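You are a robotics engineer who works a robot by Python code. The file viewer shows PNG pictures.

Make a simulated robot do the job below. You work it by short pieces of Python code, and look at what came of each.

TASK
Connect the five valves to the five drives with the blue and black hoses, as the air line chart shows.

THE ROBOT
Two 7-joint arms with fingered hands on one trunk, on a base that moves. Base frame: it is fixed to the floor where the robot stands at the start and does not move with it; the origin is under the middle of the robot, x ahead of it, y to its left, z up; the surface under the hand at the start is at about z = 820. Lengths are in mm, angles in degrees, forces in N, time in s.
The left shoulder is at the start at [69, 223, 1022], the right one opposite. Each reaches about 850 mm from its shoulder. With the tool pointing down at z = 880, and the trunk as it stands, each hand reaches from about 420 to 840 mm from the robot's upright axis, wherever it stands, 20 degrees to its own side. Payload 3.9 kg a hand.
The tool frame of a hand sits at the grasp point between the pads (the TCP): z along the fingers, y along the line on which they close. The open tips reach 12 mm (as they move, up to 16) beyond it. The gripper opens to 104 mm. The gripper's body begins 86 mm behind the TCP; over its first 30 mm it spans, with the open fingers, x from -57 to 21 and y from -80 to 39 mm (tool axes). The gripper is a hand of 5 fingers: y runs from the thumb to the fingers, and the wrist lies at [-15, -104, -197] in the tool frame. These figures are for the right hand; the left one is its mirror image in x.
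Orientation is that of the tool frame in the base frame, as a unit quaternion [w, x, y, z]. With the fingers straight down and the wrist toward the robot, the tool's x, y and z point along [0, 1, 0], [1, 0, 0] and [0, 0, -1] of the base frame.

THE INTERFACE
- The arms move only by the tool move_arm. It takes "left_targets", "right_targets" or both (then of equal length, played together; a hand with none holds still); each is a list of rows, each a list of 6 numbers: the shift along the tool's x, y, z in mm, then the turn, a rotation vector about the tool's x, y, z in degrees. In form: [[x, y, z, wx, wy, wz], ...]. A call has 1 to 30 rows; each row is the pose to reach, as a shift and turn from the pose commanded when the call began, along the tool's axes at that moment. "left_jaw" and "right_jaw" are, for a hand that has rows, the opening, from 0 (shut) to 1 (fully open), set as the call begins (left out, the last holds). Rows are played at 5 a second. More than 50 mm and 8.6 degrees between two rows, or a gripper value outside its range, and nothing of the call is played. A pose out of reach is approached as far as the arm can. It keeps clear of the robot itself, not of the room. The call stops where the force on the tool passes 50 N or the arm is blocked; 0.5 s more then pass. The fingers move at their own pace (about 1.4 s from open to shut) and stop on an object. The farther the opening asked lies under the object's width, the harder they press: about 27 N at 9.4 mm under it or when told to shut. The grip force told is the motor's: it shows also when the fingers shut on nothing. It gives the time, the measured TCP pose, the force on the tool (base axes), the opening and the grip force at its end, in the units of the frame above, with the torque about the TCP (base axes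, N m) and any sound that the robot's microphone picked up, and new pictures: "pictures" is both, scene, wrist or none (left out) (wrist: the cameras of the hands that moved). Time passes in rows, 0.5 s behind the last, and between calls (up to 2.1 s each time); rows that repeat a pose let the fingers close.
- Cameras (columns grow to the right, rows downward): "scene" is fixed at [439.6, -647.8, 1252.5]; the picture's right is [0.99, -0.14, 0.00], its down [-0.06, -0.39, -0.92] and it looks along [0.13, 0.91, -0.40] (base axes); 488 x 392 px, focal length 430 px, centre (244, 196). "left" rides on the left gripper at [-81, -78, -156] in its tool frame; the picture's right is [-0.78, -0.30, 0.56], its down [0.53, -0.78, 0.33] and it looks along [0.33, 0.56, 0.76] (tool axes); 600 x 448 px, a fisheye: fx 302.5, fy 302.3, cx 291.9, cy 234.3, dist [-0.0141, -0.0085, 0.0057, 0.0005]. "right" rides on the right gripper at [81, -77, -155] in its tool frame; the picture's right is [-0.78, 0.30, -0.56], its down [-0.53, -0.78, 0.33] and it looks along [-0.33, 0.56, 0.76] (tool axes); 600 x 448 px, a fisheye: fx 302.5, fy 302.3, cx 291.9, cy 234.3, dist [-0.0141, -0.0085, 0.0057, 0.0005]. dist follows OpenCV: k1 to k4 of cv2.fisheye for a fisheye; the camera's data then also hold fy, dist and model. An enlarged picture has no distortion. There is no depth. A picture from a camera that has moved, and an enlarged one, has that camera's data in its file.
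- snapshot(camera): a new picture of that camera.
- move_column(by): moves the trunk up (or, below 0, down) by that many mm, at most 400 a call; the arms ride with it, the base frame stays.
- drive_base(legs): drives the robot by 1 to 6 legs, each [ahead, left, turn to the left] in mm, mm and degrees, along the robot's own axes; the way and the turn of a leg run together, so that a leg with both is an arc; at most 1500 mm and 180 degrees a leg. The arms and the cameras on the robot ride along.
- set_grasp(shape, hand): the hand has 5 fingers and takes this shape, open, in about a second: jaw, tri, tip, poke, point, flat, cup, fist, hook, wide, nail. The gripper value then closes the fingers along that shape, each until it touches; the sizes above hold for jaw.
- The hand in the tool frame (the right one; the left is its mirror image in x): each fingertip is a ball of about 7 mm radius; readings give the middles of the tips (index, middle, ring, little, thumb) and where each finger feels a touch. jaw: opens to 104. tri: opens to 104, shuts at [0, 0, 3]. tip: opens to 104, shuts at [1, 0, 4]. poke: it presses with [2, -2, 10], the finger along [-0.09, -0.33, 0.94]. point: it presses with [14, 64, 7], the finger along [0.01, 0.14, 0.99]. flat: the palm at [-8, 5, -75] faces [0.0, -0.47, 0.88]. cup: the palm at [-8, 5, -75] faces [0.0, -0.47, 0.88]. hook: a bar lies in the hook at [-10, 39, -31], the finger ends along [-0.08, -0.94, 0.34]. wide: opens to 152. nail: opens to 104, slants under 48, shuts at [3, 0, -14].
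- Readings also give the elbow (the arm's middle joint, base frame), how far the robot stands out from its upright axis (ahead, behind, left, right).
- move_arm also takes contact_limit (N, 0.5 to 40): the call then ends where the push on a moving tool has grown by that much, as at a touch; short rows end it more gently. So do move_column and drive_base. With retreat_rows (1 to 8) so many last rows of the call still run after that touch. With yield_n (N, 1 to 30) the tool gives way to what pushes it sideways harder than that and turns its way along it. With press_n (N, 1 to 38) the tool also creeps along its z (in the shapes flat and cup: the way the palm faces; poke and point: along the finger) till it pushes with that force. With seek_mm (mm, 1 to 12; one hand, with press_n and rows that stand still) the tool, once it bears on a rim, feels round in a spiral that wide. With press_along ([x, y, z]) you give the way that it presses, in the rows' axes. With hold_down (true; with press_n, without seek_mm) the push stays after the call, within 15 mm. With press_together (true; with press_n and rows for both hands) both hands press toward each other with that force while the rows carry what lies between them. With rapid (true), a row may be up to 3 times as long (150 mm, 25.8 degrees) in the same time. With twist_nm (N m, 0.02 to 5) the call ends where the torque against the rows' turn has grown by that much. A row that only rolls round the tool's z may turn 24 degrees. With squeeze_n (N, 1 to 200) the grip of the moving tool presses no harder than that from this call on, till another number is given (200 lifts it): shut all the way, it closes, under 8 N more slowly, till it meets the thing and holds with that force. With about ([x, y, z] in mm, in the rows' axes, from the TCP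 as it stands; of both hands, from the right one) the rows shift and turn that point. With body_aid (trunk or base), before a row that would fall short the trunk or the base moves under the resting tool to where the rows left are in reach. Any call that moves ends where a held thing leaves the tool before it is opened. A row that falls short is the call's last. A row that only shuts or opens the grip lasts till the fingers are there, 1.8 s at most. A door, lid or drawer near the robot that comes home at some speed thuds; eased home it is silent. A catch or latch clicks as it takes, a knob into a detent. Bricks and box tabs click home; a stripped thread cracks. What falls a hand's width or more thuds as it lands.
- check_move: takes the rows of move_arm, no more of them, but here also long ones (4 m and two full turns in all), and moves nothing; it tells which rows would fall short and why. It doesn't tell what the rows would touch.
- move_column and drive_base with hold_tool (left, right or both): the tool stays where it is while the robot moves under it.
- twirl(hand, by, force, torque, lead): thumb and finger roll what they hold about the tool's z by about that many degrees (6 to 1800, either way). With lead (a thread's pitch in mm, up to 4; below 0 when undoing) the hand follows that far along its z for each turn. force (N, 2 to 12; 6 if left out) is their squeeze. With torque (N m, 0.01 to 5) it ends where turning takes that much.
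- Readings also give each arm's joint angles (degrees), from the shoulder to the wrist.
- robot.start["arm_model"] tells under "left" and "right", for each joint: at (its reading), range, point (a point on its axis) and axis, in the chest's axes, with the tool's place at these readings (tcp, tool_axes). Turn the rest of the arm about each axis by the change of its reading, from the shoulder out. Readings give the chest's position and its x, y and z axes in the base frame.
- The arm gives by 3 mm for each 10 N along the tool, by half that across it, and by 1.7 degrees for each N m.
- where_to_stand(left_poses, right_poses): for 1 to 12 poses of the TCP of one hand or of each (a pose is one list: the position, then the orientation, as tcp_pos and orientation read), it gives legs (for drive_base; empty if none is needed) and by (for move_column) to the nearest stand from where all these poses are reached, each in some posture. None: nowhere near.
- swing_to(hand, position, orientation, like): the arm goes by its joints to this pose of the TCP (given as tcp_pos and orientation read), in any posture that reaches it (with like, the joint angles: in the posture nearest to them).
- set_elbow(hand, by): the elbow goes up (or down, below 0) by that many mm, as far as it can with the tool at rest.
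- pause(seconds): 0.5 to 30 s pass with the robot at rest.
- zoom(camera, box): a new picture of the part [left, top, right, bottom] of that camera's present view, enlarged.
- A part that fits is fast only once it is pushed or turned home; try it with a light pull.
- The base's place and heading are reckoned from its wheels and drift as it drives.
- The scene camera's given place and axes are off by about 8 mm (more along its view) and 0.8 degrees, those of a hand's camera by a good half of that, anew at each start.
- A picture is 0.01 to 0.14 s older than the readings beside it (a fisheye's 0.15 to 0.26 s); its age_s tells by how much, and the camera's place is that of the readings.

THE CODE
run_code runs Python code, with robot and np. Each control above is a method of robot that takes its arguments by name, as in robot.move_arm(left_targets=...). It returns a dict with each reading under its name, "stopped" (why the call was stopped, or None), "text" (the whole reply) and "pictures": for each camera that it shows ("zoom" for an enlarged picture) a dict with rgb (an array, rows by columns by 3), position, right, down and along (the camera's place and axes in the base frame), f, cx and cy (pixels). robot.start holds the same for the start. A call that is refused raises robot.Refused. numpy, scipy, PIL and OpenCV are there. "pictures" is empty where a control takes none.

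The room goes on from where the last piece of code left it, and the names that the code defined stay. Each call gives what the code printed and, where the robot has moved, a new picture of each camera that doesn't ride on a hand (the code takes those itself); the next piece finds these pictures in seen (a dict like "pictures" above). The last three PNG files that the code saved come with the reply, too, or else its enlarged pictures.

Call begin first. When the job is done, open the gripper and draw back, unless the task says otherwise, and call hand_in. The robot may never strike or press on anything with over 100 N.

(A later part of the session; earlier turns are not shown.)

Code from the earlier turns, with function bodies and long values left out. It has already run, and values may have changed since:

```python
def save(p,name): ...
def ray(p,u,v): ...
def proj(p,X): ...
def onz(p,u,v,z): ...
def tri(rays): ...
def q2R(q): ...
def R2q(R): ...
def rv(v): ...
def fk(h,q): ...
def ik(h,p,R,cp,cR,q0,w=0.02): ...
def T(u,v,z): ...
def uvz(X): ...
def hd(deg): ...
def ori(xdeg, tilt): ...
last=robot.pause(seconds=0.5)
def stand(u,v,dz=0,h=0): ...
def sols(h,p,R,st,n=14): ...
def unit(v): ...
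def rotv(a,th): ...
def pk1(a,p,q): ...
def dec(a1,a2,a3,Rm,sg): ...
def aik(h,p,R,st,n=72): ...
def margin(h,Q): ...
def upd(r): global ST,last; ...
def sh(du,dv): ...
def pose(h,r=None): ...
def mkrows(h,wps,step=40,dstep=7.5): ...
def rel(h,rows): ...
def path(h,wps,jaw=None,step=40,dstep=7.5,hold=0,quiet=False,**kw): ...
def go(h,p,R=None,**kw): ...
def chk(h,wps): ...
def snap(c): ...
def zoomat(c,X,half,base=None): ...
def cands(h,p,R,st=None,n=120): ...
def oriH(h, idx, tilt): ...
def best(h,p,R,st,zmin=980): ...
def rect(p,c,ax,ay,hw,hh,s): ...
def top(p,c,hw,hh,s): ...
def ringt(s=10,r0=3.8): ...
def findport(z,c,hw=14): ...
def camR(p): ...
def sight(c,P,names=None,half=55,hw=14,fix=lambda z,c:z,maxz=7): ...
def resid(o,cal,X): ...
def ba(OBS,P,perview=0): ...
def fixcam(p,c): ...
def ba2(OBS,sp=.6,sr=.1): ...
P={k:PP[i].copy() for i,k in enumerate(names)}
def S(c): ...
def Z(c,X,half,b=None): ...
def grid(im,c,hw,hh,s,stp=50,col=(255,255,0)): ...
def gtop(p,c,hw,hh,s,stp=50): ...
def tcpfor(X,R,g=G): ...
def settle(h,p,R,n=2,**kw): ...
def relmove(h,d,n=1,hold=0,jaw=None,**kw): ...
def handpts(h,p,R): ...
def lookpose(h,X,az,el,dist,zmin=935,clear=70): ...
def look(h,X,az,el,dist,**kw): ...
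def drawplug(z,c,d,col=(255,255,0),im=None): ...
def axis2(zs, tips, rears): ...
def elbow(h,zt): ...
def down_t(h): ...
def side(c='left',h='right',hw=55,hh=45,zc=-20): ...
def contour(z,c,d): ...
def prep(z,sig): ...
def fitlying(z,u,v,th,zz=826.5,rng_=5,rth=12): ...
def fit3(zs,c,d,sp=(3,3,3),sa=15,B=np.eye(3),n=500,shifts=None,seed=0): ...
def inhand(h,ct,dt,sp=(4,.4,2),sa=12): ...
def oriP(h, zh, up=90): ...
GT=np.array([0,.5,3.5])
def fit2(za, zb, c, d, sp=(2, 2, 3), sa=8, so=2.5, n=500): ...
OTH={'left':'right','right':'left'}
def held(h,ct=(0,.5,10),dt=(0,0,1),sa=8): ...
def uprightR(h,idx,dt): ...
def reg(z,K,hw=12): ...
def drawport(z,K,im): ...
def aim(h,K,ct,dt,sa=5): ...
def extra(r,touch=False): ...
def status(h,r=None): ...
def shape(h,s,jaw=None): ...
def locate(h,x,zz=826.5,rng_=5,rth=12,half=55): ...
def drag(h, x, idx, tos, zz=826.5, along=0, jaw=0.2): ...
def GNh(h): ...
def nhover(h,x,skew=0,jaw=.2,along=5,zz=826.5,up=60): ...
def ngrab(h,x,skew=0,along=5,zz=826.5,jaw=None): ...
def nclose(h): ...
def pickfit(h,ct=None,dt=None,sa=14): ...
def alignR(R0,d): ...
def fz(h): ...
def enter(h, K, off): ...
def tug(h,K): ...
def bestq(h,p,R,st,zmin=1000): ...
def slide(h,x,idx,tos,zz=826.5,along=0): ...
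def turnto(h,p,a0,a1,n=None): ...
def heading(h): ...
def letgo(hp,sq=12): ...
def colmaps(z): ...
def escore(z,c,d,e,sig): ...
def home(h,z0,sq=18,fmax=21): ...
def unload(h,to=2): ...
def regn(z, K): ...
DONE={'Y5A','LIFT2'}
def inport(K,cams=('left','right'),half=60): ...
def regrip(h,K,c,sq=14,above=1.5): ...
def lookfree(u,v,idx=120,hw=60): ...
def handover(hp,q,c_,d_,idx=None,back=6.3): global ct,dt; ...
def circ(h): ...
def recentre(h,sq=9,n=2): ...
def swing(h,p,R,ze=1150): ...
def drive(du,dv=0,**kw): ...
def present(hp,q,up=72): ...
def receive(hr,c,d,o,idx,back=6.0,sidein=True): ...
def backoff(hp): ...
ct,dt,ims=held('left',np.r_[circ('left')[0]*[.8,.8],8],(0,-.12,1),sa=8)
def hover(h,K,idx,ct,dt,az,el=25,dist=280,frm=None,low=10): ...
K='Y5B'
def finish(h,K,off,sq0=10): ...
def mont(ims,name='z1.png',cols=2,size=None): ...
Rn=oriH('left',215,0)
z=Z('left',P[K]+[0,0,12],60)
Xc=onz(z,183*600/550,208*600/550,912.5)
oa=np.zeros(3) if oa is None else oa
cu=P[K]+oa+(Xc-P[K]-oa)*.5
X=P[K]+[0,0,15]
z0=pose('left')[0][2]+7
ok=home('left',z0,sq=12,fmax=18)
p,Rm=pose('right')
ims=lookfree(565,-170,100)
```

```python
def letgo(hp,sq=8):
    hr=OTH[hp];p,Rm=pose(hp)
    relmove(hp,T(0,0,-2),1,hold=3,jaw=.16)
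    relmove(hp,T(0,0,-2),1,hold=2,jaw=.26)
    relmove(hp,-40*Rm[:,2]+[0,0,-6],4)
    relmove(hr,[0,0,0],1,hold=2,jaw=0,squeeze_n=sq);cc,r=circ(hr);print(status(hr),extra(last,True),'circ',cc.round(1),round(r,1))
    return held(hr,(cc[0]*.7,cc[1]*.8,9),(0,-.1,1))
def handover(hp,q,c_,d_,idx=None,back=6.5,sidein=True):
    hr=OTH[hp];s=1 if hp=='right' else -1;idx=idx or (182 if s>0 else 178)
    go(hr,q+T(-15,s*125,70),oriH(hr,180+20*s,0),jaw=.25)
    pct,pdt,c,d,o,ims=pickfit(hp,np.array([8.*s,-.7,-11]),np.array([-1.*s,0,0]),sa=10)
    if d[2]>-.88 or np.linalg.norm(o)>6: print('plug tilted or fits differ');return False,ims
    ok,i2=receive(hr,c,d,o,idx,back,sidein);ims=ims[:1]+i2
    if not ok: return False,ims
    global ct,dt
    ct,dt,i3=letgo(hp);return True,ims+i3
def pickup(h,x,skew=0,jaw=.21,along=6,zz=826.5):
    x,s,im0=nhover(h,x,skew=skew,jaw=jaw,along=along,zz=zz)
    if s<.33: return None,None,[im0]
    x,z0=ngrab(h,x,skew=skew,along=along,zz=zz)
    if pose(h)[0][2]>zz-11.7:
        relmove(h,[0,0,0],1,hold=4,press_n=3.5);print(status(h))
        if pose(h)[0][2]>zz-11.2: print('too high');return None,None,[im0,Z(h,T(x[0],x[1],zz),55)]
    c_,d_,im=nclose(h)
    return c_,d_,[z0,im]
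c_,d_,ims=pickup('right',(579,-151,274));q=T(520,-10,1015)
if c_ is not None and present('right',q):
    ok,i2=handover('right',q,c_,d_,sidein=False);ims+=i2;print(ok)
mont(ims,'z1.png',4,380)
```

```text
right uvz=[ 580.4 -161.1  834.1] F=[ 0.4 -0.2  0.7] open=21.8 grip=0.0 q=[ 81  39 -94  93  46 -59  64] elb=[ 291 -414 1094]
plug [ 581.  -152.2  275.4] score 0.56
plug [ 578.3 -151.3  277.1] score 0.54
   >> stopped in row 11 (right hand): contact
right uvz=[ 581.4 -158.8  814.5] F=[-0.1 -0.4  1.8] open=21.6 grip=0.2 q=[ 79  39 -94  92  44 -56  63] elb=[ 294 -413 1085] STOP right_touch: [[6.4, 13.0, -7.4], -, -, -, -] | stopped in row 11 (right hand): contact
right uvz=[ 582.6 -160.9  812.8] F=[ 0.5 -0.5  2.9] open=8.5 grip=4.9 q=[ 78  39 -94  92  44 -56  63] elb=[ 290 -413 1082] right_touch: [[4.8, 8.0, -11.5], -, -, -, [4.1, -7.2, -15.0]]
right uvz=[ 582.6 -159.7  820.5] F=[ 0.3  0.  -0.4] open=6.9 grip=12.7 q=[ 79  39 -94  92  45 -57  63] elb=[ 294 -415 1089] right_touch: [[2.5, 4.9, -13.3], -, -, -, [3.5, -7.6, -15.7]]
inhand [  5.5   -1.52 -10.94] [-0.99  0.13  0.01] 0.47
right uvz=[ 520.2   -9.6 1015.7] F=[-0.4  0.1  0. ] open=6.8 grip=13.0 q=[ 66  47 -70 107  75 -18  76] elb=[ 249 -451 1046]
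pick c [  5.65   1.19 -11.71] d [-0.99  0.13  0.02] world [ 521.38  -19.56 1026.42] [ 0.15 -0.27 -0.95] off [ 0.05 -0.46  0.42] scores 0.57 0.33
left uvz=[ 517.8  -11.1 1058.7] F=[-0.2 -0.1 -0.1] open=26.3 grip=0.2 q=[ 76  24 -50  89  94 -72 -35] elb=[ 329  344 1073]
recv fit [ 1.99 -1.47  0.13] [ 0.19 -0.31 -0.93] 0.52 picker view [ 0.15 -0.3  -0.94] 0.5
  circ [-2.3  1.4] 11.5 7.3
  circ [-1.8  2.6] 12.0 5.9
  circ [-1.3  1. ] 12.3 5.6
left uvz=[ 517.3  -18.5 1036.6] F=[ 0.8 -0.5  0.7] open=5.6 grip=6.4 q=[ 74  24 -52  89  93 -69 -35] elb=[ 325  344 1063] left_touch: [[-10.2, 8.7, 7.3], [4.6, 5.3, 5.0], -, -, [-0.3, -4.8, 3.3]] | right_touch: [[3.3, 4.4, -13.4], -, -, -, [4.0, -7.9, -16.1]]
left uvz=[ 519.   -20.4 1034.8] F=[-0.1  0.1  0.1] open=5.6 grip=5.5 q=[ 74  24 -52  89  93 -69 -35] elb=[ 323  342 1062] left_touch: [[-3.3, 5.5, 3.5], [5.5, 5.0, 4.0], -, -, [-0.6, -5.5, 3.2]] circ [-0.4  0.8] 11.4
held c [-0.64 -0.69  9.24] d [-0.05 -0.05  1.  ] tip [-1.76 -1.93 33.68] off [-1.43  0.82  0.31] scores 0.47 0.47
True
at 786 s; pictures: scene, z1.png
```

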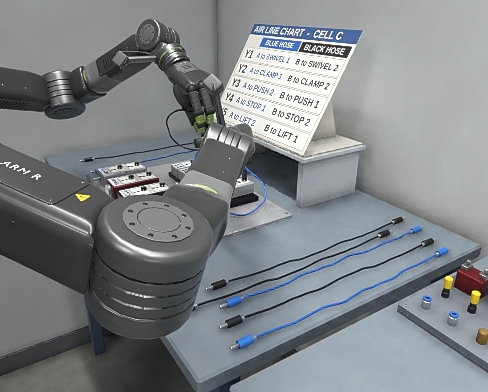

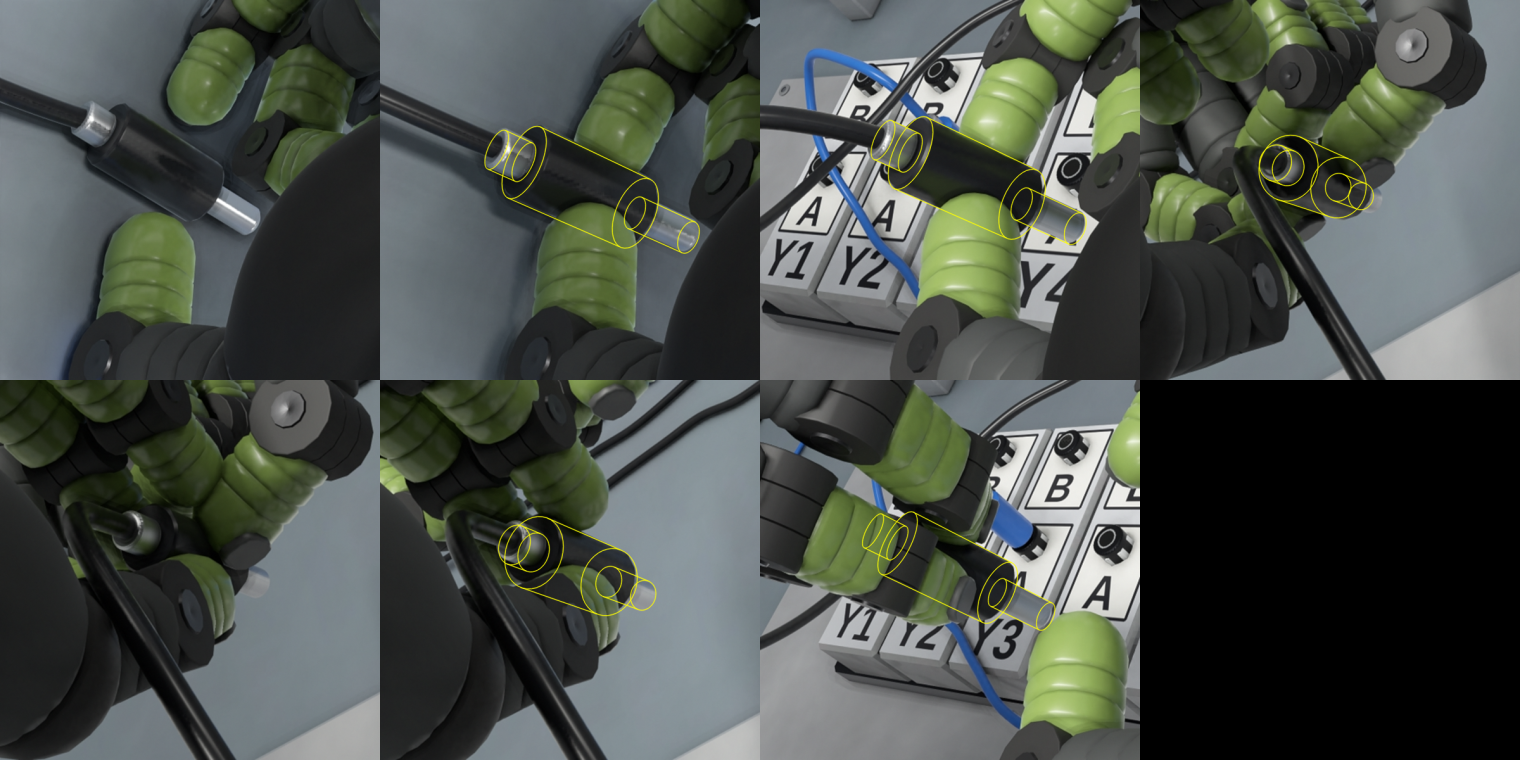

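```python
backoff('right');K='LIFT1'
off,d,ct2,dt2,ims=hover('left',K,185,ct,dt,245);print(ct2,dt2)
mont([S('left'),S('right')]+ims,'z1.png',2,450)
```

```text
right uvz=[ 472.7 -197.  1038.9] F=[-0.1 -0.9  0.1] open=27.0 grip=0.1 q=[ 86  63 -65 116  82 -70  44] elb=[ 199 -505 1137]
left uvz=[436.9  48.2 923.8] F=[ 0.2  0.8 -0.6] open=5.6 grip=5.6 q=[ 64  37 -59 108  85 -70 -25] elb=[ 273  403 1030] (array([-0.47,  0.31]), np.float64(11.715366278839944))
right uvz=[498.5 -98.6 968.6] F=[ 0.5 -0.8 -0.6] open=27.0 grip=0.0 q=[ 70  61 -78 120  59 -15 -16] elb=[ 197 -501 1084]
aim tip off [ 0.92 -0.24 20.65] own [-0.22  0.76 20.65] tilt [ 0.69 -3.91] port [ 0.61 -2.92] [ 0.02 -2.66] sc 0.96 0.96 0.42 0.48
[-0.69 -0.6   9.1 ] [-0.04  0.01  1.  ]
at 797 s; pictures: scene, z1.png
```

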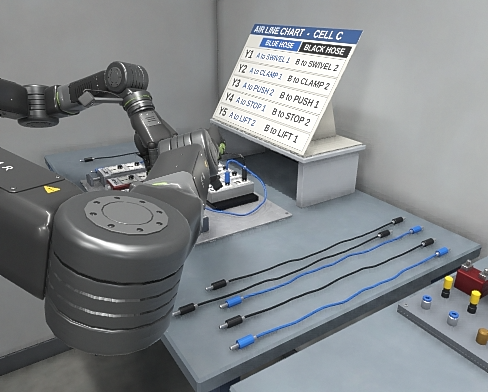

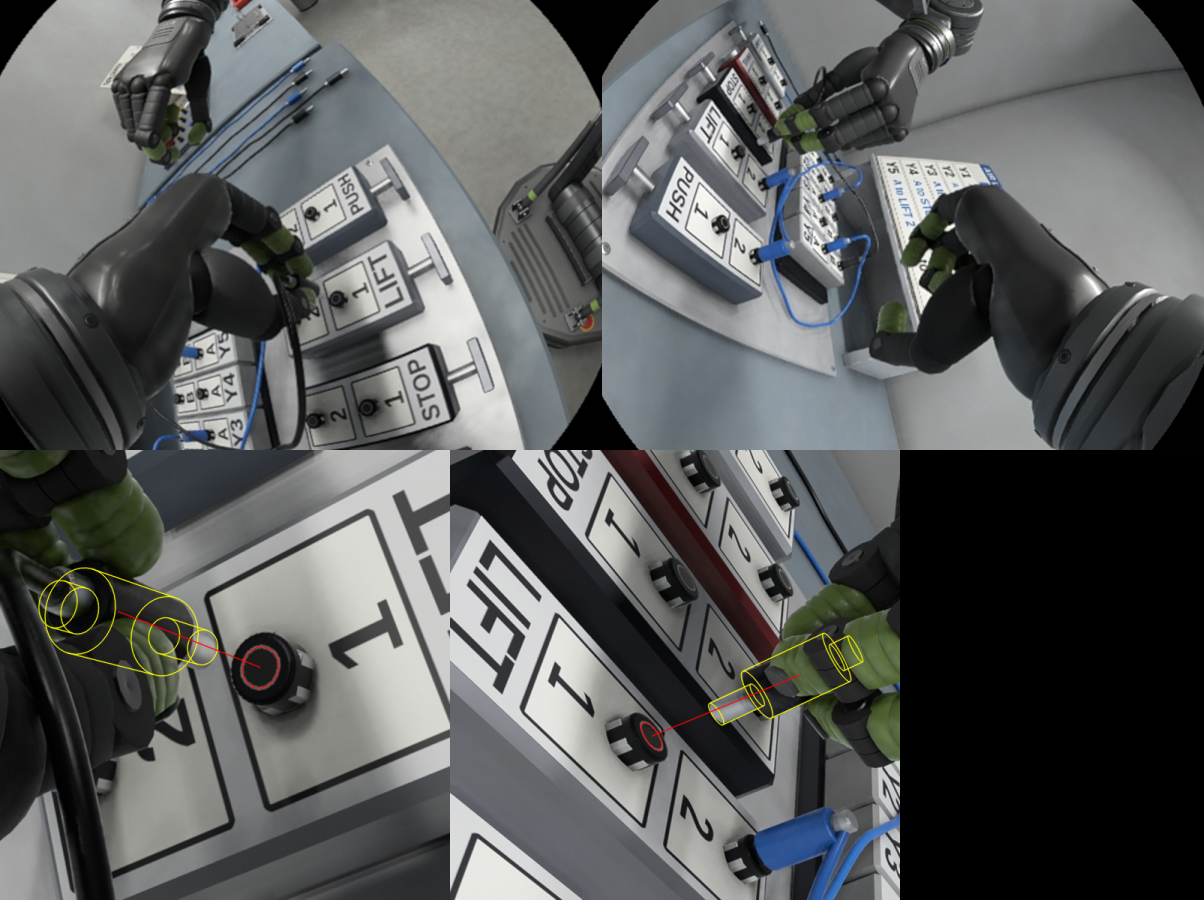

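```python
def finish(h,K,off,sq0=8):
    relmove(h,[0,0,0],1,jaw=0,squeeze_n=sq0)
    z0,dep=enter(h,K,off);X=P[K]+[0,0,12];ims=[Z(OTH[h],X,50)];ok=False
    if dep>3:
        ok=home(h,z0,sq=12,fmax=18);print('snap',ok)
    if ok: ims.append(tug(h,K));DONE.add(K)
    else: ims+=[Z(OTH[h],X,50),Z(h,X,50)];print(last[h+'_fingertips'])
    return ok,z0,ims
def survey():
    go('left',T(500,300,1100),oriH('left',205,0))
    p,Rm=pose('right');path('right',[(T(480,-120,1060),oriH('right',110,0)),(T(600,40,1070),oriH('right',100,0))]);b=S('right')
    return gtop(b,T(570,130,890),230,170,1.5)
ok,z0,ims=finish('left',K,off)
if ok: ims.append(survey())
mont(ims,'z1.png',3,480)
```

```text
dep 1.4 [-0.2 -0.2  1.2] 5.7 5.1
  dep 2.7 [ 0.5 -0.5  2.9] 5.9 8.3
  dep 3.4 [ 0.1 -0.3  5. ] 6.1 7.8
  dep 7.0 [0.4 0.1 4.2] 6.1 8.2
  dep 8.6 [-0.2  0.3  8.3] 5.1 11.5
  dep 9.4 [ 1.1  0.3 10.8] 5.1 12.1
  dep 10.8 [ 0.9  0.5 12. ] 5.1 12.1
  dep 11.2 [ 1.1  1.2 12.9] 5.1 11.7
  dep 13.2 [ 1.5  0.8 12.9] 5.3 11.6
  dep 16.9 [ 1.8  1.2 10.7] 4.7 11.9
  dep 19.1 [ 1.5  1.6 10.8] 4.7 11.9
snap False
[[-8.5, 12.2, 4.7], [9.5, 0.9, 1.1], [25.0, -4.8, -65.7], [36.7, -5.3, -69.9], [-2.9, -6.6, 1.2]]
at 809 s; pictures: scene, z1.png
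```

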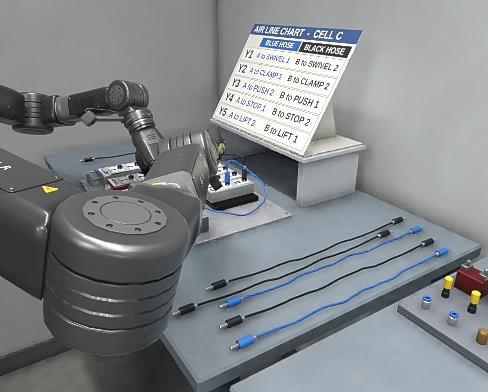

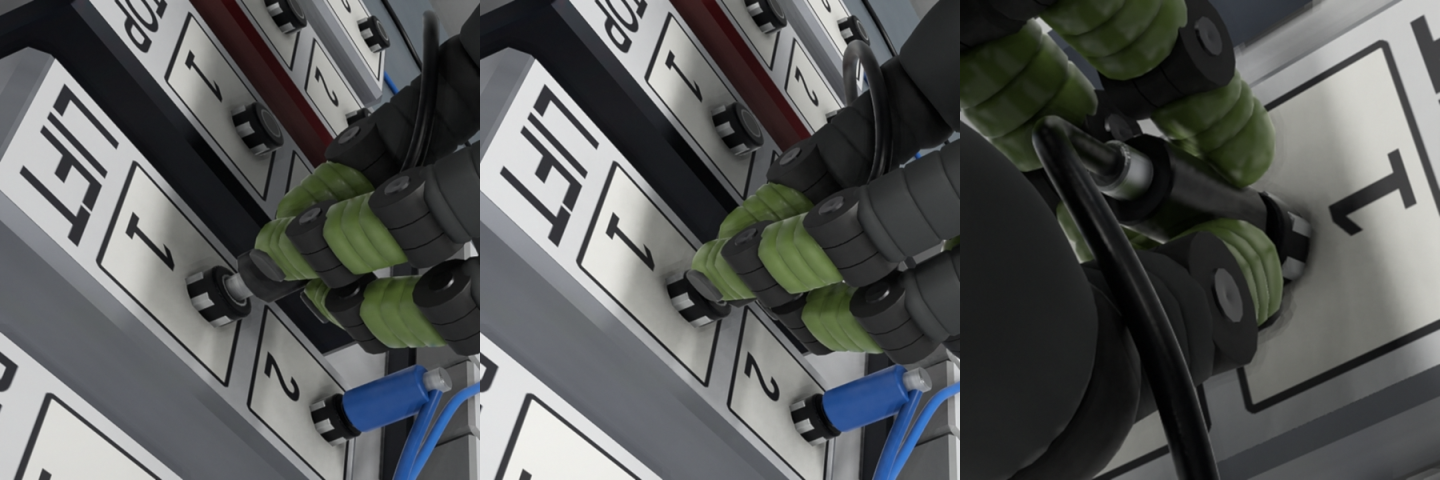

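```python
def toppush(h,K,gap=5.5,jaw=.025):
    cc,r=circ(h);p,Rm=pose(h);ax=p+Rm@[cc[0],cc[1],3]
    unload(h,1);relmove(h,T(0,0,.5),1,hold=4,jaw=.17)
    Rn=oriH(h,heading(h),0);ax[2]=P[K][2]+gap+24+9.5
    settle(h,tcpfor(ax,Rn,np.array([0,1.5,3.5])),Rn,step=5,n=1)
    relmove(h,[0,0,0],1,hold=4,jaw=jaw,squeeze_n=15);print(status(h),last[h+'_fingertips'],extra(last,True))
    ims=[Z(OTH[h],P[K]+[0,0,18],50)];z0=pose(h)[0][2]-3
    for i in range(14):
        f=fz(h);lat=np.clip(f[:2]*.3,-1,1)*(np.linalg.norm(f[:2])>1.2)
        relmove(h,T(lat[0],lat[1],-2.5 if f[2]<11 else -1.5),2,hold=2)
        dep=z0-pose(h)[0][2];f=fz(h);print('  dep %.1f'%dep,f.round(1),last[h+'_opening'],last[h+'_grip_force'])
        if 'snap' in last['text']: return True,ims
        if f[2]>20 or dep>17 or last['stopped']: break
    return False,ims
ok,ims=toppush('left',K);print(ok,last['left_fingertips'],extra(last,True))
X=P[K]+[0,0,15]
mont(ims+[Z('right',X,50),Z('left',X,50)],'z1.png',3,480)
```

```text
unloaded [-1.3   0.75  1.41] 3.3
left uvz=[437.1  48.6 913.3] F=[-0.1 -0.2 -0.1] open=0.3 grip=0.9 q=[ 66  36 -61 104  86 -73 -25] elb=[ 280  399 1033] [[-8.6, 7.6, 3.7], [9.5, 5.5, 3.9], [24.7, -5.9, -58.8], [36.1, -8.5, -64.9], [0.3, -7.2, 2.7]] 
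  dep -1.3 [-0.3 -0.3  1.3] 1.4 0.9
  dep 2.2 [-1.  -0.2  1.5] 1.5 0.8
  dep 2.6 [0.5 0.4 5.5] 1.7 0.0
  dep 2.9 [ 1.4 -0.4  7.4] 1.6 0.5
  dep 4.9 [ 0.3 -0.3  9.6] 1.7 0.3
   >> heard: snap
  dep 7.4 [ 0.4 -0.2  9.5] 1.7 0.5
True [[-7.9, 5.8, 3.3], [9.0, 2.6, 2.3], [24.8, -6.1, -56.9], [36.3, -8.2, -63.0], [-0.3, -10.1, 3.1]] left_touch: [[-5.6, 3.6, 7.9], [4.9, -0.4, 8.1], -, -, [-0.1, -4.2, 3.8]] | heard: snap
at 823 s; pictures: scene, z1.png
```

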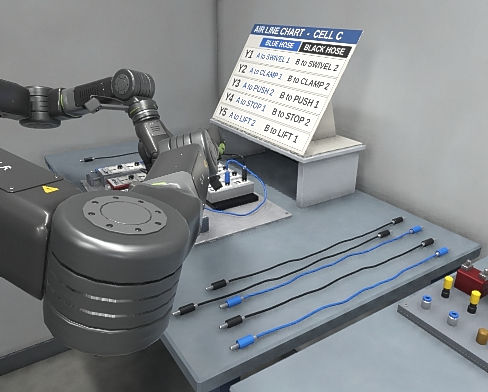

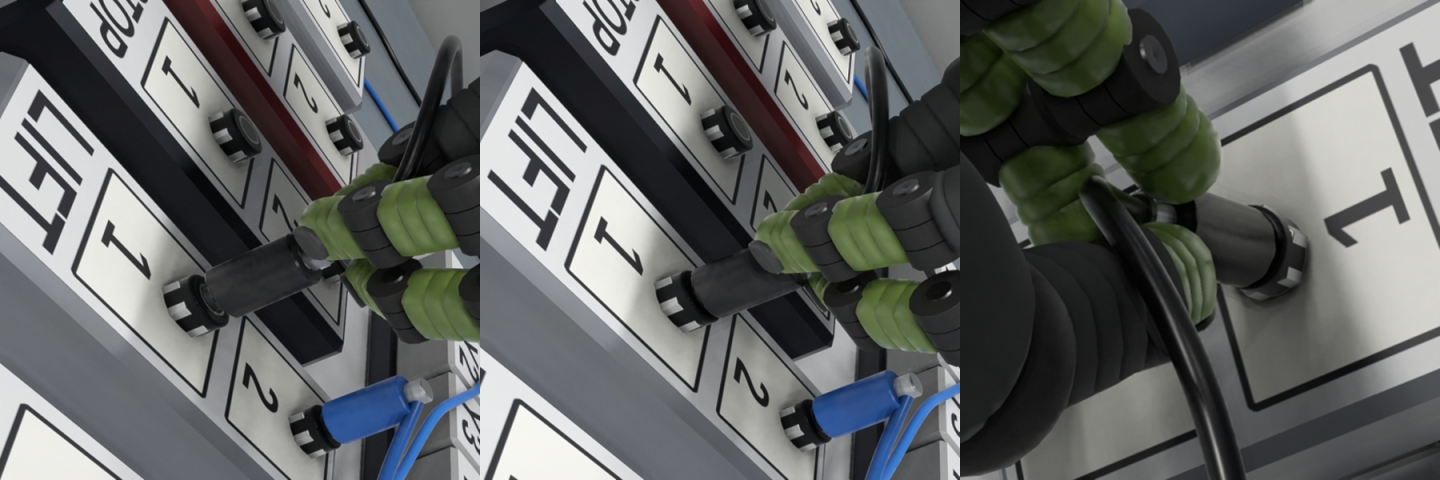

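```python
def pulltest(h,K):
    cc,r=circ(h);p,Rm=pose(h);ax=p+Rm@[cc[0],cc[1],3]
    unload(h,1);relmove(h,T(0,0,1),1,hold=3,jaw=.18)
    ax[2]=P[K][2]+15;Rn=pose(h)[1]
    go(h,tcpfor(ax,Rn,np.array([0,1,3.5])),Rn,step=4,contact_limit=4)
    relmove(h,[0,0,0],1,hold=5,jaw=0,squeeze_n=10);z1=pose(h)[0][2]
    for i in range(6):
        relmove(h,T(0,0,2),2,hold=2)
        if fz(h)[2]<-3 or last['stopped'] or pose(h)[0][2]-z1>5: break
    print('pull',fz(h).round(1),'rise %.1f'%(pose(h)[0][2]-z1),circ(h)[0].round(1))
    relmove(h,T(0,0,-1.5),1,hold=4,jaw=.21)
    relmove(h,T(0,0,35),4,contact_limit=6);relmove(h,T(0,0,75),4,contact_limit=6);print(status(h))
    return Z(OTH[h],P[K]+[0,0,12],50)
z=pulltest('left',K);DONE.add(K)
mont([z,survey()],'z1.png',3,510)
```

```text
unloaded [-0.43  0.27  2.19] 1.3
pull [ 2.9 -0.2 -3. ] rise 1.9 [-2.9  2.4]
left uvz=[ 437.6   48.8 1000.4] F=[ 0.2  0.2 -0.7] open=23.2 grip=0.1 q=[ 74  34 -56 104  92 -81 -20] elb=[ 299  392 1070]
at 842 s; pictures: scene, z1.png
```

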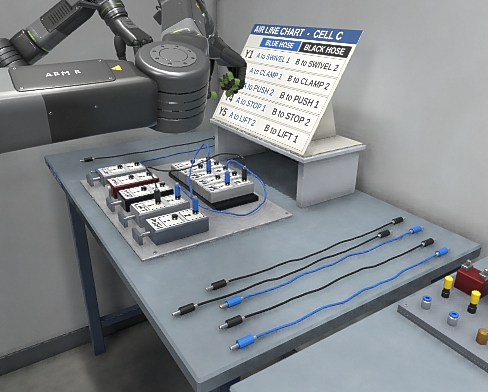

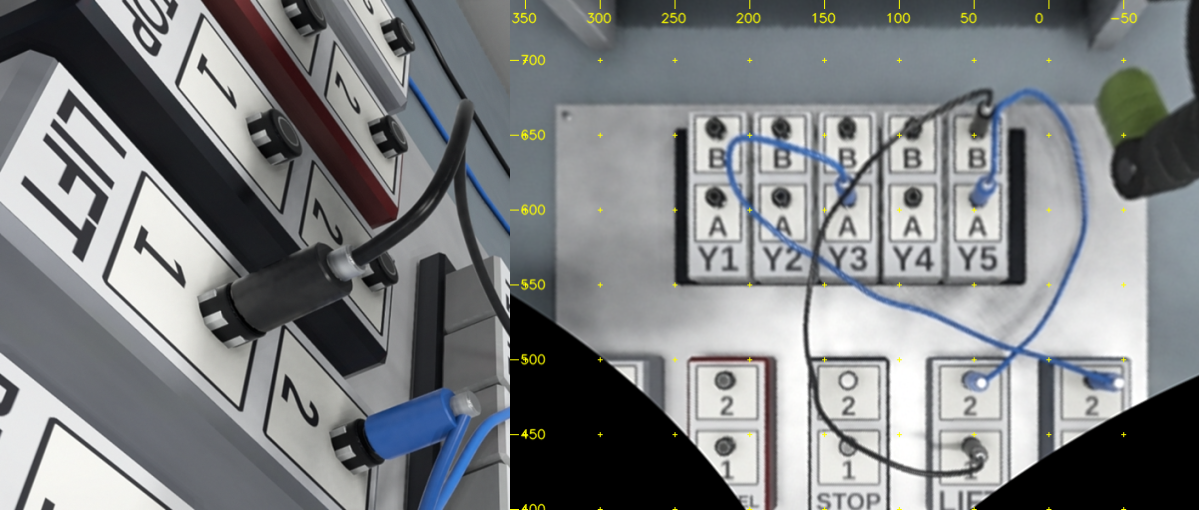

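```python
def tonear(u,v,idx):
    p=pose('right')[0];a=heading('right')
    path('right',[(T(480,max(v,-230),1030),oriH('right',80,0))]);elbow('right',1190)
    turnto('right',T(u+5,v,925),80,idx);print(status('right'))
def dangle(u,v):
    path('right',[(T(u+5,v,900),oriH('right',22,0)),(T(440,v*.6-100,1020),oriH('right',55,0)),(T(540,-268,1180),oriH('right',80,0)),(T(589,-275,1290),oriH('right',85,0))],step=14,dstep=6,hold=8);print(status('right'))
def laydown():
    p0,R=pose('right')
    path('right',[(p0+T(0,0,-34),R),(p0+T(0,40,-62),R),(p0+T(-10,110,-97),R)],step=7)
for k in P: P[k]=P[k]+T(.3,-1.5,0)
tonear(345,-270,16)
print(chk('right',[(T(343,-271,813),oriH('right',14,0))]).split('\n')[0])
c_,d_,ims=pickup('right',(350,-271,180),skew=14,jaw=.2,along=5.5)
if c_ is not None:
    dangle(345,-270);ims+=[snap('scene')]
mont(ims,'z1.png',3,420)
```

```text
right uvz=[ 350.  -269.7  926.9] F=[-0.6  0.9  0. ] open=27.2 grip=0.1 q=[ 107   50 -113  135   74 -109  157] elb=[ 254 -464 1205]
every row is in reach
right uvz=[ 342.4 -271.4  833.5] F=[ 1.1  0.2 -0.4] open=20.5 grip=0.0 q=[ 100   46 -124  131   64 -101  166] elb=[ 275 -446 1161]
plug [ 350.4 -272.4  179.3] score 0.48
plug [ 349.  -273.   178.7] score 0.54
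   >> stopped in row 10 (right hand): contact
right uvz=[ 340.2 -274.2  813.4] F=[0.  0.3 0.7] open=20.6 grip=0.0 q=[  97   45 -125  130   61 -100  167] elb=[ 274 -444 1151] STOP right_touch: [[7.3, 13.4, -6.8], -, -, -, -] | stopped in row 10 (right hand): contact
right uvz=[ 340.2 -274.5  813.1] F=[-0.3 -0.4  2.9] open=8.1 grip=4.5 q=[  97   45 -125  130   61 -100  167] elb=[ 274 -444 1151] right_touch: [[5.2, 7.0, -13.3], -, -, -, [2.6, -7.9, -13.5]]
right uvz=[ 340.4 -273.7  821.8] F=[-0.   0.1 -0.2] open=6.5 grip=12.9 q=[  98   46 -124  131   62 -101  166] elb=[ 274 -448 1155] right_touch: [[3.7, 3.7, -15.1], -, -, -, [2.5, -8.1, -14.2]]
inhand [  8.32  -1.28 -11.22] [-1.    0.01 -0.04] 0.4
right uvz=[ 591.  -273.5 1289.5] F=[ 0.   0.1 -0.1] open=6.0 grip=12.8 q=[134  34 -97  59  93 -88  29] elb=[ 252 -393 1329]
at 871 s; pictures: scene, z1.png
```

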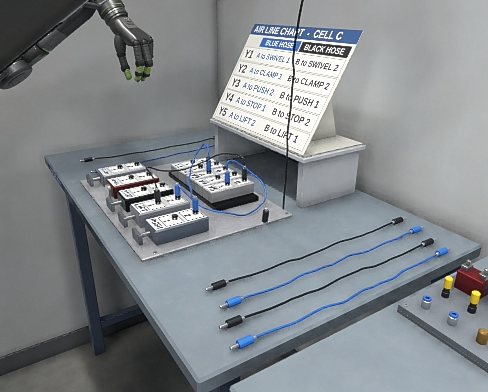

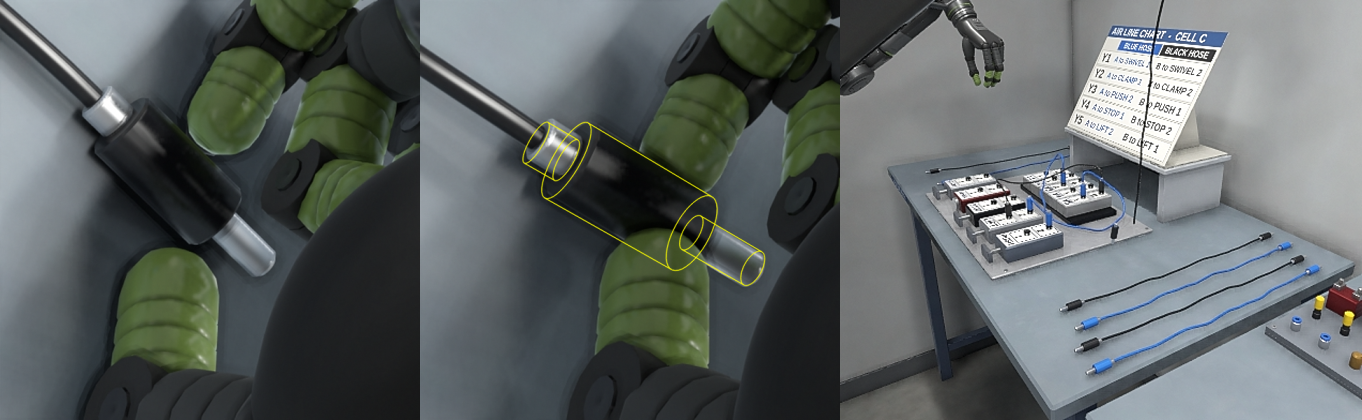

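```python
ims=[]
for i in range(3):
    upd(robot.pause(seconds=4));ims.append(robot.zoom(camera='scene',box=[220,150,340,246])['pictures']['zoom'])
mont(ims,'z1.png',3)
```

```text
at 885 s; pictures: scene, z1.png
```

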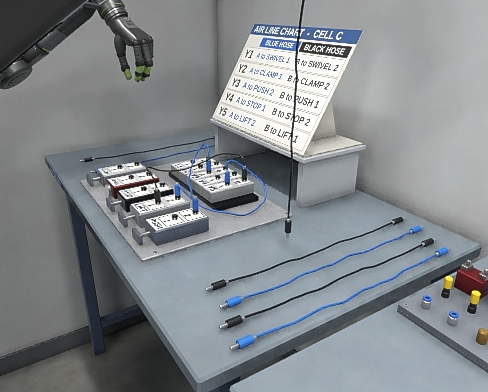

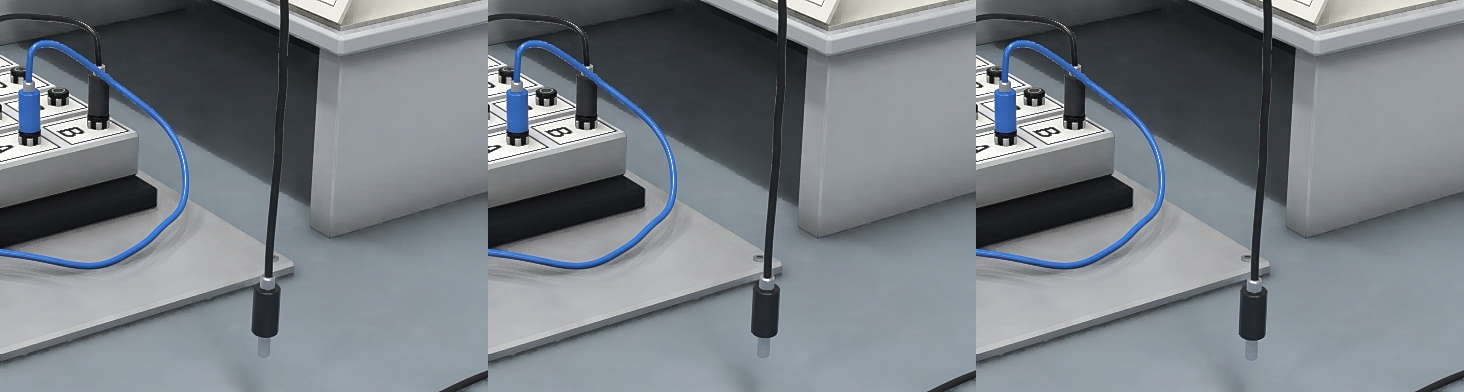

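```python
p0,R=pose('right');go('right',p0+T(-25,5,0),R,step=4,hold=4)
laydown();q=T(520,70,1015);go('left',T(500,240,1090),oriH('left',200,0),jaw=.25)
ims=[]
if present('right',q):
    ok,ims=handover('right',q,c_,d_,sidein=True);print(ok)
mont(ims,'z1.png',5,360)
```

```text
right uvz=[ 520.1   68.7 1016.8] F=[-0.4 -0.1  0. ] open=6.1 grip=13.0 q=[ 76  37 -82 105  41 -19 115] elb=[ 296 -405 1062]
pick c [ 11.1   -1.34 -11.85] d [-1.   -0.02 -0.07] world [ 519.06   60.61 1030.79] [ 0.01 -0.38 -0.92] off [ 0.77  0.72 -0.21] scores 0.56 0.52
left uvz=[ 520.7   73.7 1058.9] F=[ 0.1  0.6 -0.6] open=26.3 grip=0.1 q=[ 72  32 -43  83 108 -79 -43] elb=[ 301  388 1060]
recv fit [-0.62 -0.31  0.14] [ 0.05 -0.42 -0.91] 0.51 picker view [ 0.03 -0.41 -0.91] 0.61
  circ [0.9 4.1] 11.5 3.7
left uvz=[ 518.1   66.6 1039.1] F=[ 0.1 -0.2  0.2] open=3.7 grip=6.3 q=[ 70  32 -44  84 108 -77 -44] elb=[ 301  384 1048] left_touch: [[-4.6, 7.2, 4.7], [5.5, 8.1, 3.2], -, -, [1.0, -3.1, 3.3]] | right_touch: [[5.7, 3.4, -14.3], -, -, -, [4.5, -8.0, -15.0]]
left uvz=[ 518.1   66.3 1039. ] F=[-0.1 -0.   0.1] open=3.3 grip=5.7 q=[ 70  32 -44  84 107 -77 -44] elb=[ 299  384 1048] left_touch: [[-4.4, 6.0, 3.3], [5.2, 8.0, 4.6], -, -, [1.0, -2.2, 2.2]] circ [1.  3.1] 12.0
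held c [0.9  2.14 9.48] d [ 0.01 -0.01  1.  ] tip [ 1.05  1.78 33.97] off [ 0.91 -1.32 -1.31] scores 0.41 0.54
True
at 920 s; pictures: scene, z1.png
```

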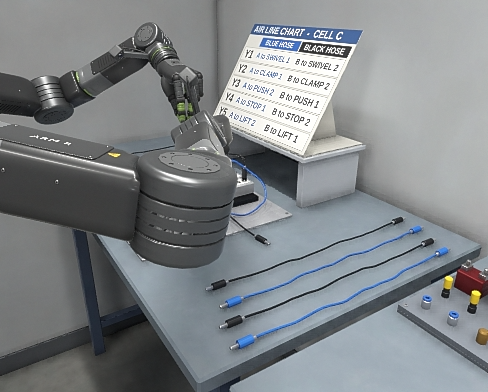

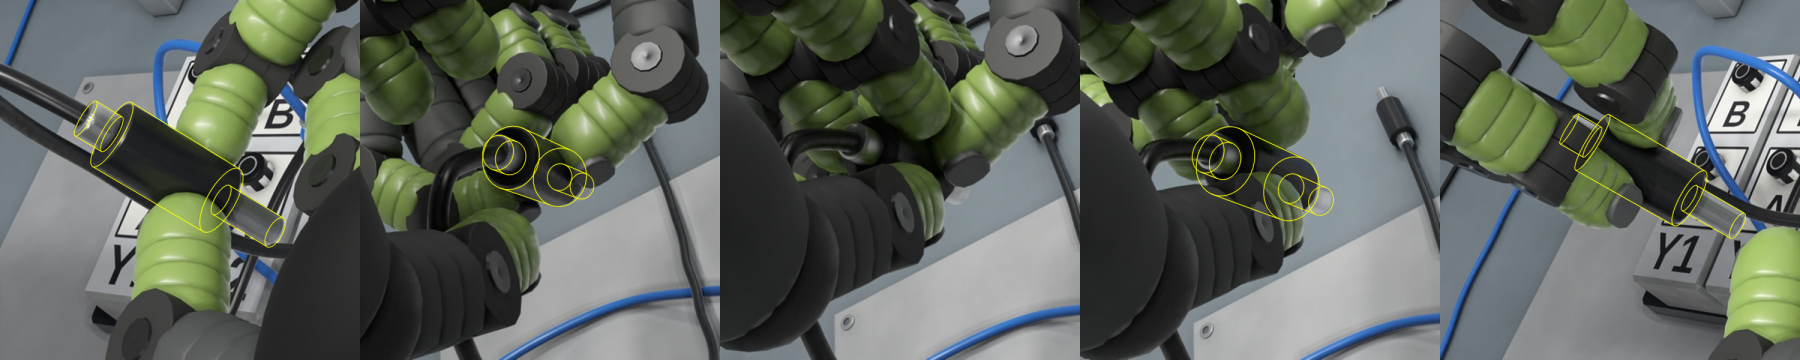

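```python
backoff('right');K='Y3B'
off,d,ct2,dt2,ims=hover('left',K,212,ct,dt,250,el=30,frm=T(22,0,0),low=12);print(ct2,dt2)
mont([S('left'),S('right')]+ims,'z1.png',2,450)
```

```text
right uvz=[ 473.8 -118.2 1039.2] F=[-0.1 -0.5  0. ] open=26.6 grip=0.1 q=[ 89  51 -69 117  75 -73  56] elb=[ 256 -467 1138]
left uvz=[658.3 137.3 927.3] F=[ 1.1 -0.  -0.9] open=4.3 grip=5.5 q=[ 78  24 -57  54  84 -70 -36] elb=[ 327  335 1074] (array([0.66, 2.75]), np.float64(11.589119681748015))
right uvz=[ 571.    98.  1038.1] F=[-0.  -0.3  0.2] open=26.6 grip=0.0 q=[ 59  25 -65  92  92 -16 141] elb=[ 291 -344  983]
aim tip off [ 0.49  2.66 14.1 ] own [-1.08  3.14 14.1 ] tilt [-2.89  2.72] port [ 0.38 -0.85] [-0.25  3.14] sc 0.92 0.91 0.38 0.36
[ 1.68  2.99 10.3 ] [-0.01 -0.08  1.  ]
at 937 s; pictures: scene, z1.png
```

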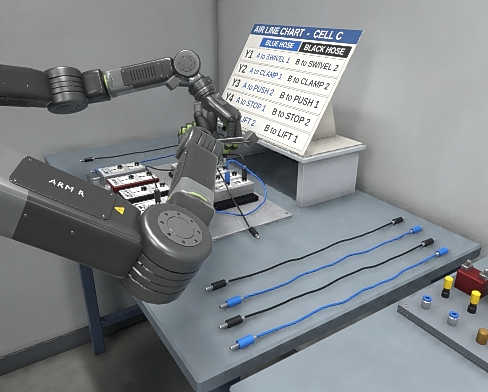

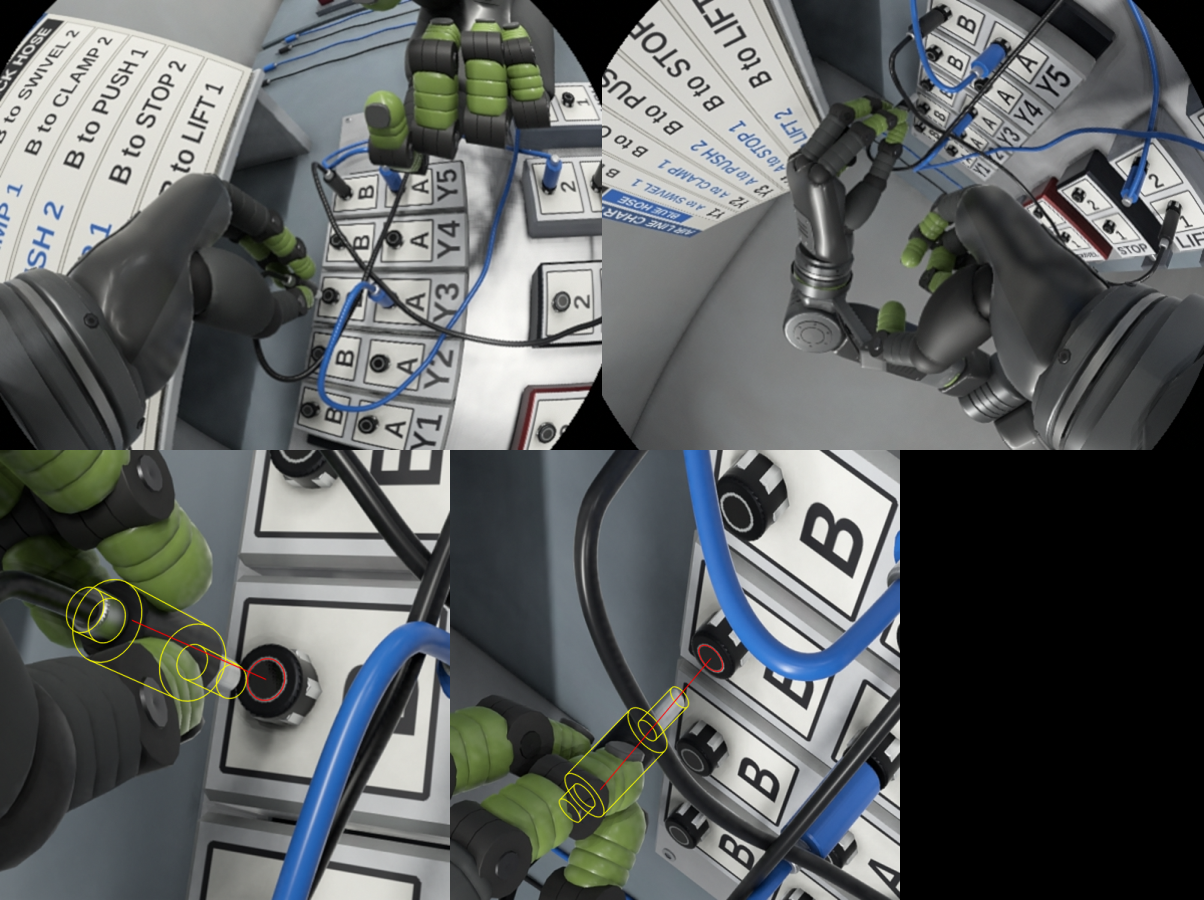

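```python
def enter(h,K,off):
    z0=pose(h)[0][2]-off[2];log=[]
    relmove(h,-off+[0,0,3],4,hold=1,jaw=0,squeeze_n=8)
    for i in range(9):
        f=fz(h);lat=np.clip(f[:2]*.3,-.7,.7)*(np.linalg.norm(f[:2])>1.2)
        relmove(h,T(lat[0],lat[1],-2.3 if i else -4),2,hold=2)
        dep=z0-pose(h)[0][2];f=fz(h);log.append('%.1f:%.1f'%(dep,f[2]))
        if f[2]>7 or dep>8.5 or last['stopped']: break
    print('enter',' '.join(log),f.round(1),circ(h)[0].round(1));return z0,dep
def finish(h,K,off):
    z0,dep=enter(h,K,off);X=P[K]+[0,0,12];ims=[Z(OTH[h],X,50)];ok=False
    if dep>4.5 and not last['stopped']:
        ok,i2=toppush(h,K);ims+=i2;print('snap',ok)
    if ok: ims.append(pulltest(h,K));DONE.add(K)
    else: ims+=[Z(OTH[h],X,50),Z(h,X,50)];print(last[h+'_fingertips'])
    return ok,z0,ims
relmove('left',T(-.3,-2,-1),2,hold=1)
off,d,ct2,dt2,i1=aim('left',K,ct2,dt2)
ims=i1[:1]
if np.linalg.norm(off[:2])<1.6:
    ok,z0,i2=finish('left',K,off);ims+=i2
mont(ims,'z1.png',5,400)
```

```text
aim tip off [ 0.1   1.42 11.82] own [ 0.45  1.32 11.82] tilt [-1.77  2.02] port [-0.51 -0.13] [-1.27  0.77] sc 0.90 0.94 0.38 0.38
enter -1.1:0.2 2.2:1.1 2.7:2.7 3.5:5.2 2.9:6.9 5.3:9.2 [-0.6 -0.   9.2] [1.5 3.2]
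unloaded [-0.09  0.03  1.38] 3.0
left uvz=[659.7 132.4 920.8] F=[ 0.8 -0.3  0.6] open=4.0 grip=5.0 q=[ 77  22 -58  53  83 -70 -36] elb=[ 330  332 1073] [[-8.5, 5.2, 2.4], [7.1, 8.8, 5.3], [25.1, -4.6, -64.6], [37.8, -6.5, -70.1], [-1.3, -5.7, 2.2]] left_touch: [-, [5.5, 5.8, 8.8], -, -, [-0.7, -1.4, 2.9]]
  dep -2.4 [ 1.4 -0.5  4.6] 4.0 2.8
  dep -1.7 [ 1.  -0.6  6.7] 1.2 0.7
  dep 0.7 [ 0.9 -0.6  7.7] 0.8 0.7
  dep 1.1 [ 0.2 -0.9 11.4] 0.9 0.5
  dep 0.7 [-0.2 -0.8 11.3] 0.9 0.8
  dep 1.1 [ 0.5 -0.8 14.9] 1.3 0.3
  dep 2.2 [-0.6 -0.4 16. ] 1.5 0.7
  dep 2.3 [-0.9 -0.6 17. ] 1.6 0.1
  dep 3.5 [-1.  -0.7 19.5] 1.8 0.3
   >> heard: snap
  dep 8.0 [-1.6 -0.2 17. ] 1.4 0.1
snap True
unloaded [-0.48 -0.68  1.64] 0.5
pull [-2.5  1.2 -6.1] rise 1.2 [ 0.7 -1. ]
left uvz=[ 660.   130.7 1008.1] F=[ 0.3  0.4 -0.2] open=21.8 grip=0.0 q=[ 86  22 -58  52  86 -77 -33] elb=[ 344  330 1121]
at 978 s; pictures: scene, z1.png
```

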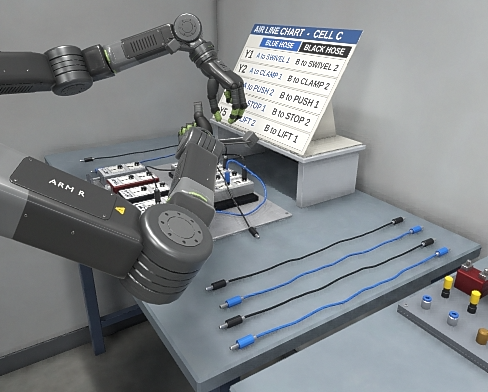

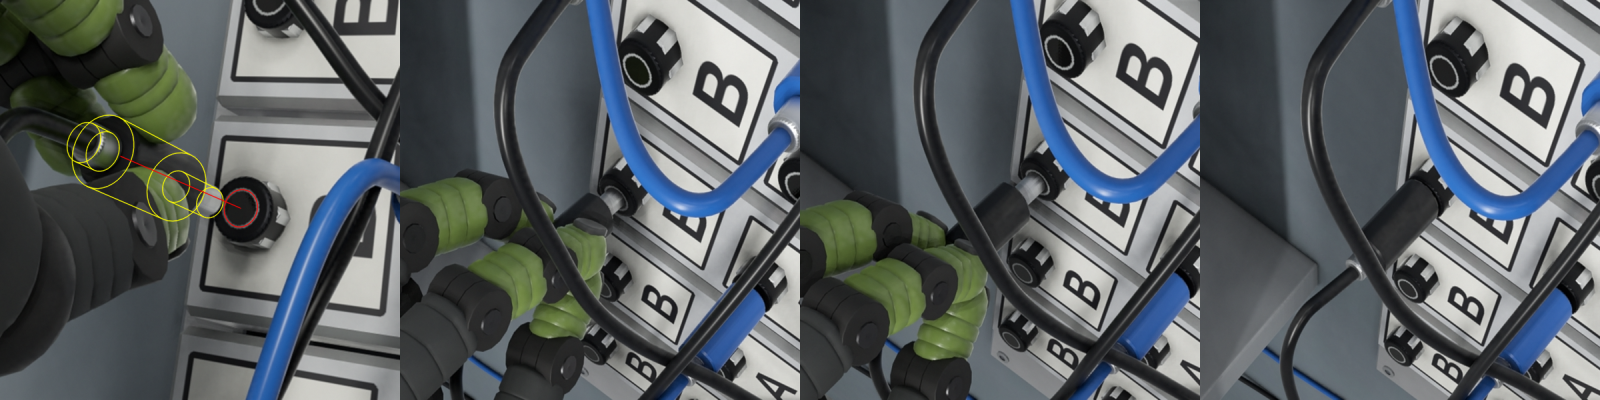

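```python
def enter(h,K,off):
    z0=pose(h)[0][2]-off[2];log=[]
    relmove(h,-off+[0,0,3],4,hold=1,jaw=0,squeeze_n=8)
    for i in range(11):
        f=fz(h);lat=np.clip(f[:2]*.3,-.7,.7)*(np.linalg.norm(f[:2])>1.2)
        relmove(h,T(lat[0],lat[1],-2.3 if i else -4),2,hold=2,jaw=0,squeeze_n=8 if f[2]<4 else 11)
        dep=z0-pose(h)[0][2];f=fz(h);log.append('%.1f:%.1f'%(dep,f[2]))
        if (f[2]>7 and (dep>6.5 or dep<2)) or f[2]>11 or dep>9 or last['stopped']: break
    print('enter',' '.join(log),f.round(1),circ(h)[0].round(1));return z0,dep
def finish(h,K,off):
    z0,dep=enter(h,K,off);X=P[K]+[0,0,12];ims=[Z(OTH[h],X,50)];ok=False
    if 'snap' in last['text']: ok=True
    elif dep>5.5 and not last['stopped']:
        ok,i2=toppush(h,K,gap=max(6,14-dep));print('snap',ok)
    if ok: ims.append(pulltest(h,K));DONE.add(K)
    else: ims+=[Z(OTH[h],X,50),Z(h,X,50)];print(last[h+'_fingertips'])
    return ok,z0,ims
def toppush(h,K,gap=5.5,jaw=.025):
    cc,r=circ(h);p,Rm=pose(h);ax=p+Rm@[cc[0],cc[1],3]
    unload(h,1);relmove(h,T(0,0,.5),1,hold=4,jaw=.17)
    Rn=oriH(h,heading(h),0);ax[2]=P[K][2]+gap+24+9.5
    settle(h,tcpfor(ax,Rn,np.array([0,1.5,3.5])),Rn,step=5,n=1)
    relmove(h,[0,0,0],1,hold=4,jaw=jaw,squeeze_n=8);z0=pose(h)[0][2]-3;log=[];ok=False
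    for i in range(16):
        f=fz(h);lat=np.clip(f[:2]*.3,-1,1)*(np.linalg.norm(f[:2])>1.2)
        relmove(h,T(lat[0],lat[1],-2.5 if f[2]<11 else -1.5),2,hold=2,squeeze_n=15)
        dep=z0-pose(h)[0][2];f=fz(h);log.append('%.1f:%.1f'%(dep,f[2]))
        if 'snap' in last['text']: ok=True;break
        if f[2]>21 or dep>17 or last['stopped']: break
    print('top',' '.join(log));return ok,[]
def rback():
    p,Rm=pose('right');go('right',p+T(-30,-70,50),Rm);go('right',T(500,-170,1050),oriH('right',100,0));print(status('right'))
go('left',T(560,260,1090),oriH('left',205,0))
rback();ims=lookfree(570,-140,100)
mont(ims,'z1.png',2,500)
```

```text
right uvz=[ 500.9 -171.5 1050.6] F=[-0.1  0.9  0.1] open=26.6 grip=0.1 q=[ 95  49 -73 114  68 -84  52] elb=[ 263 -461 1160]
right uvz=[ 621.8 -175.6  931.2] F=[0.4 0.1 0.3] open=26.6 grip=0.1 q=[ 89  40 -86  87  62 -62  43] elb=[ 299 -416 1128]
at 989 s; pictures: scene, z1.png
```

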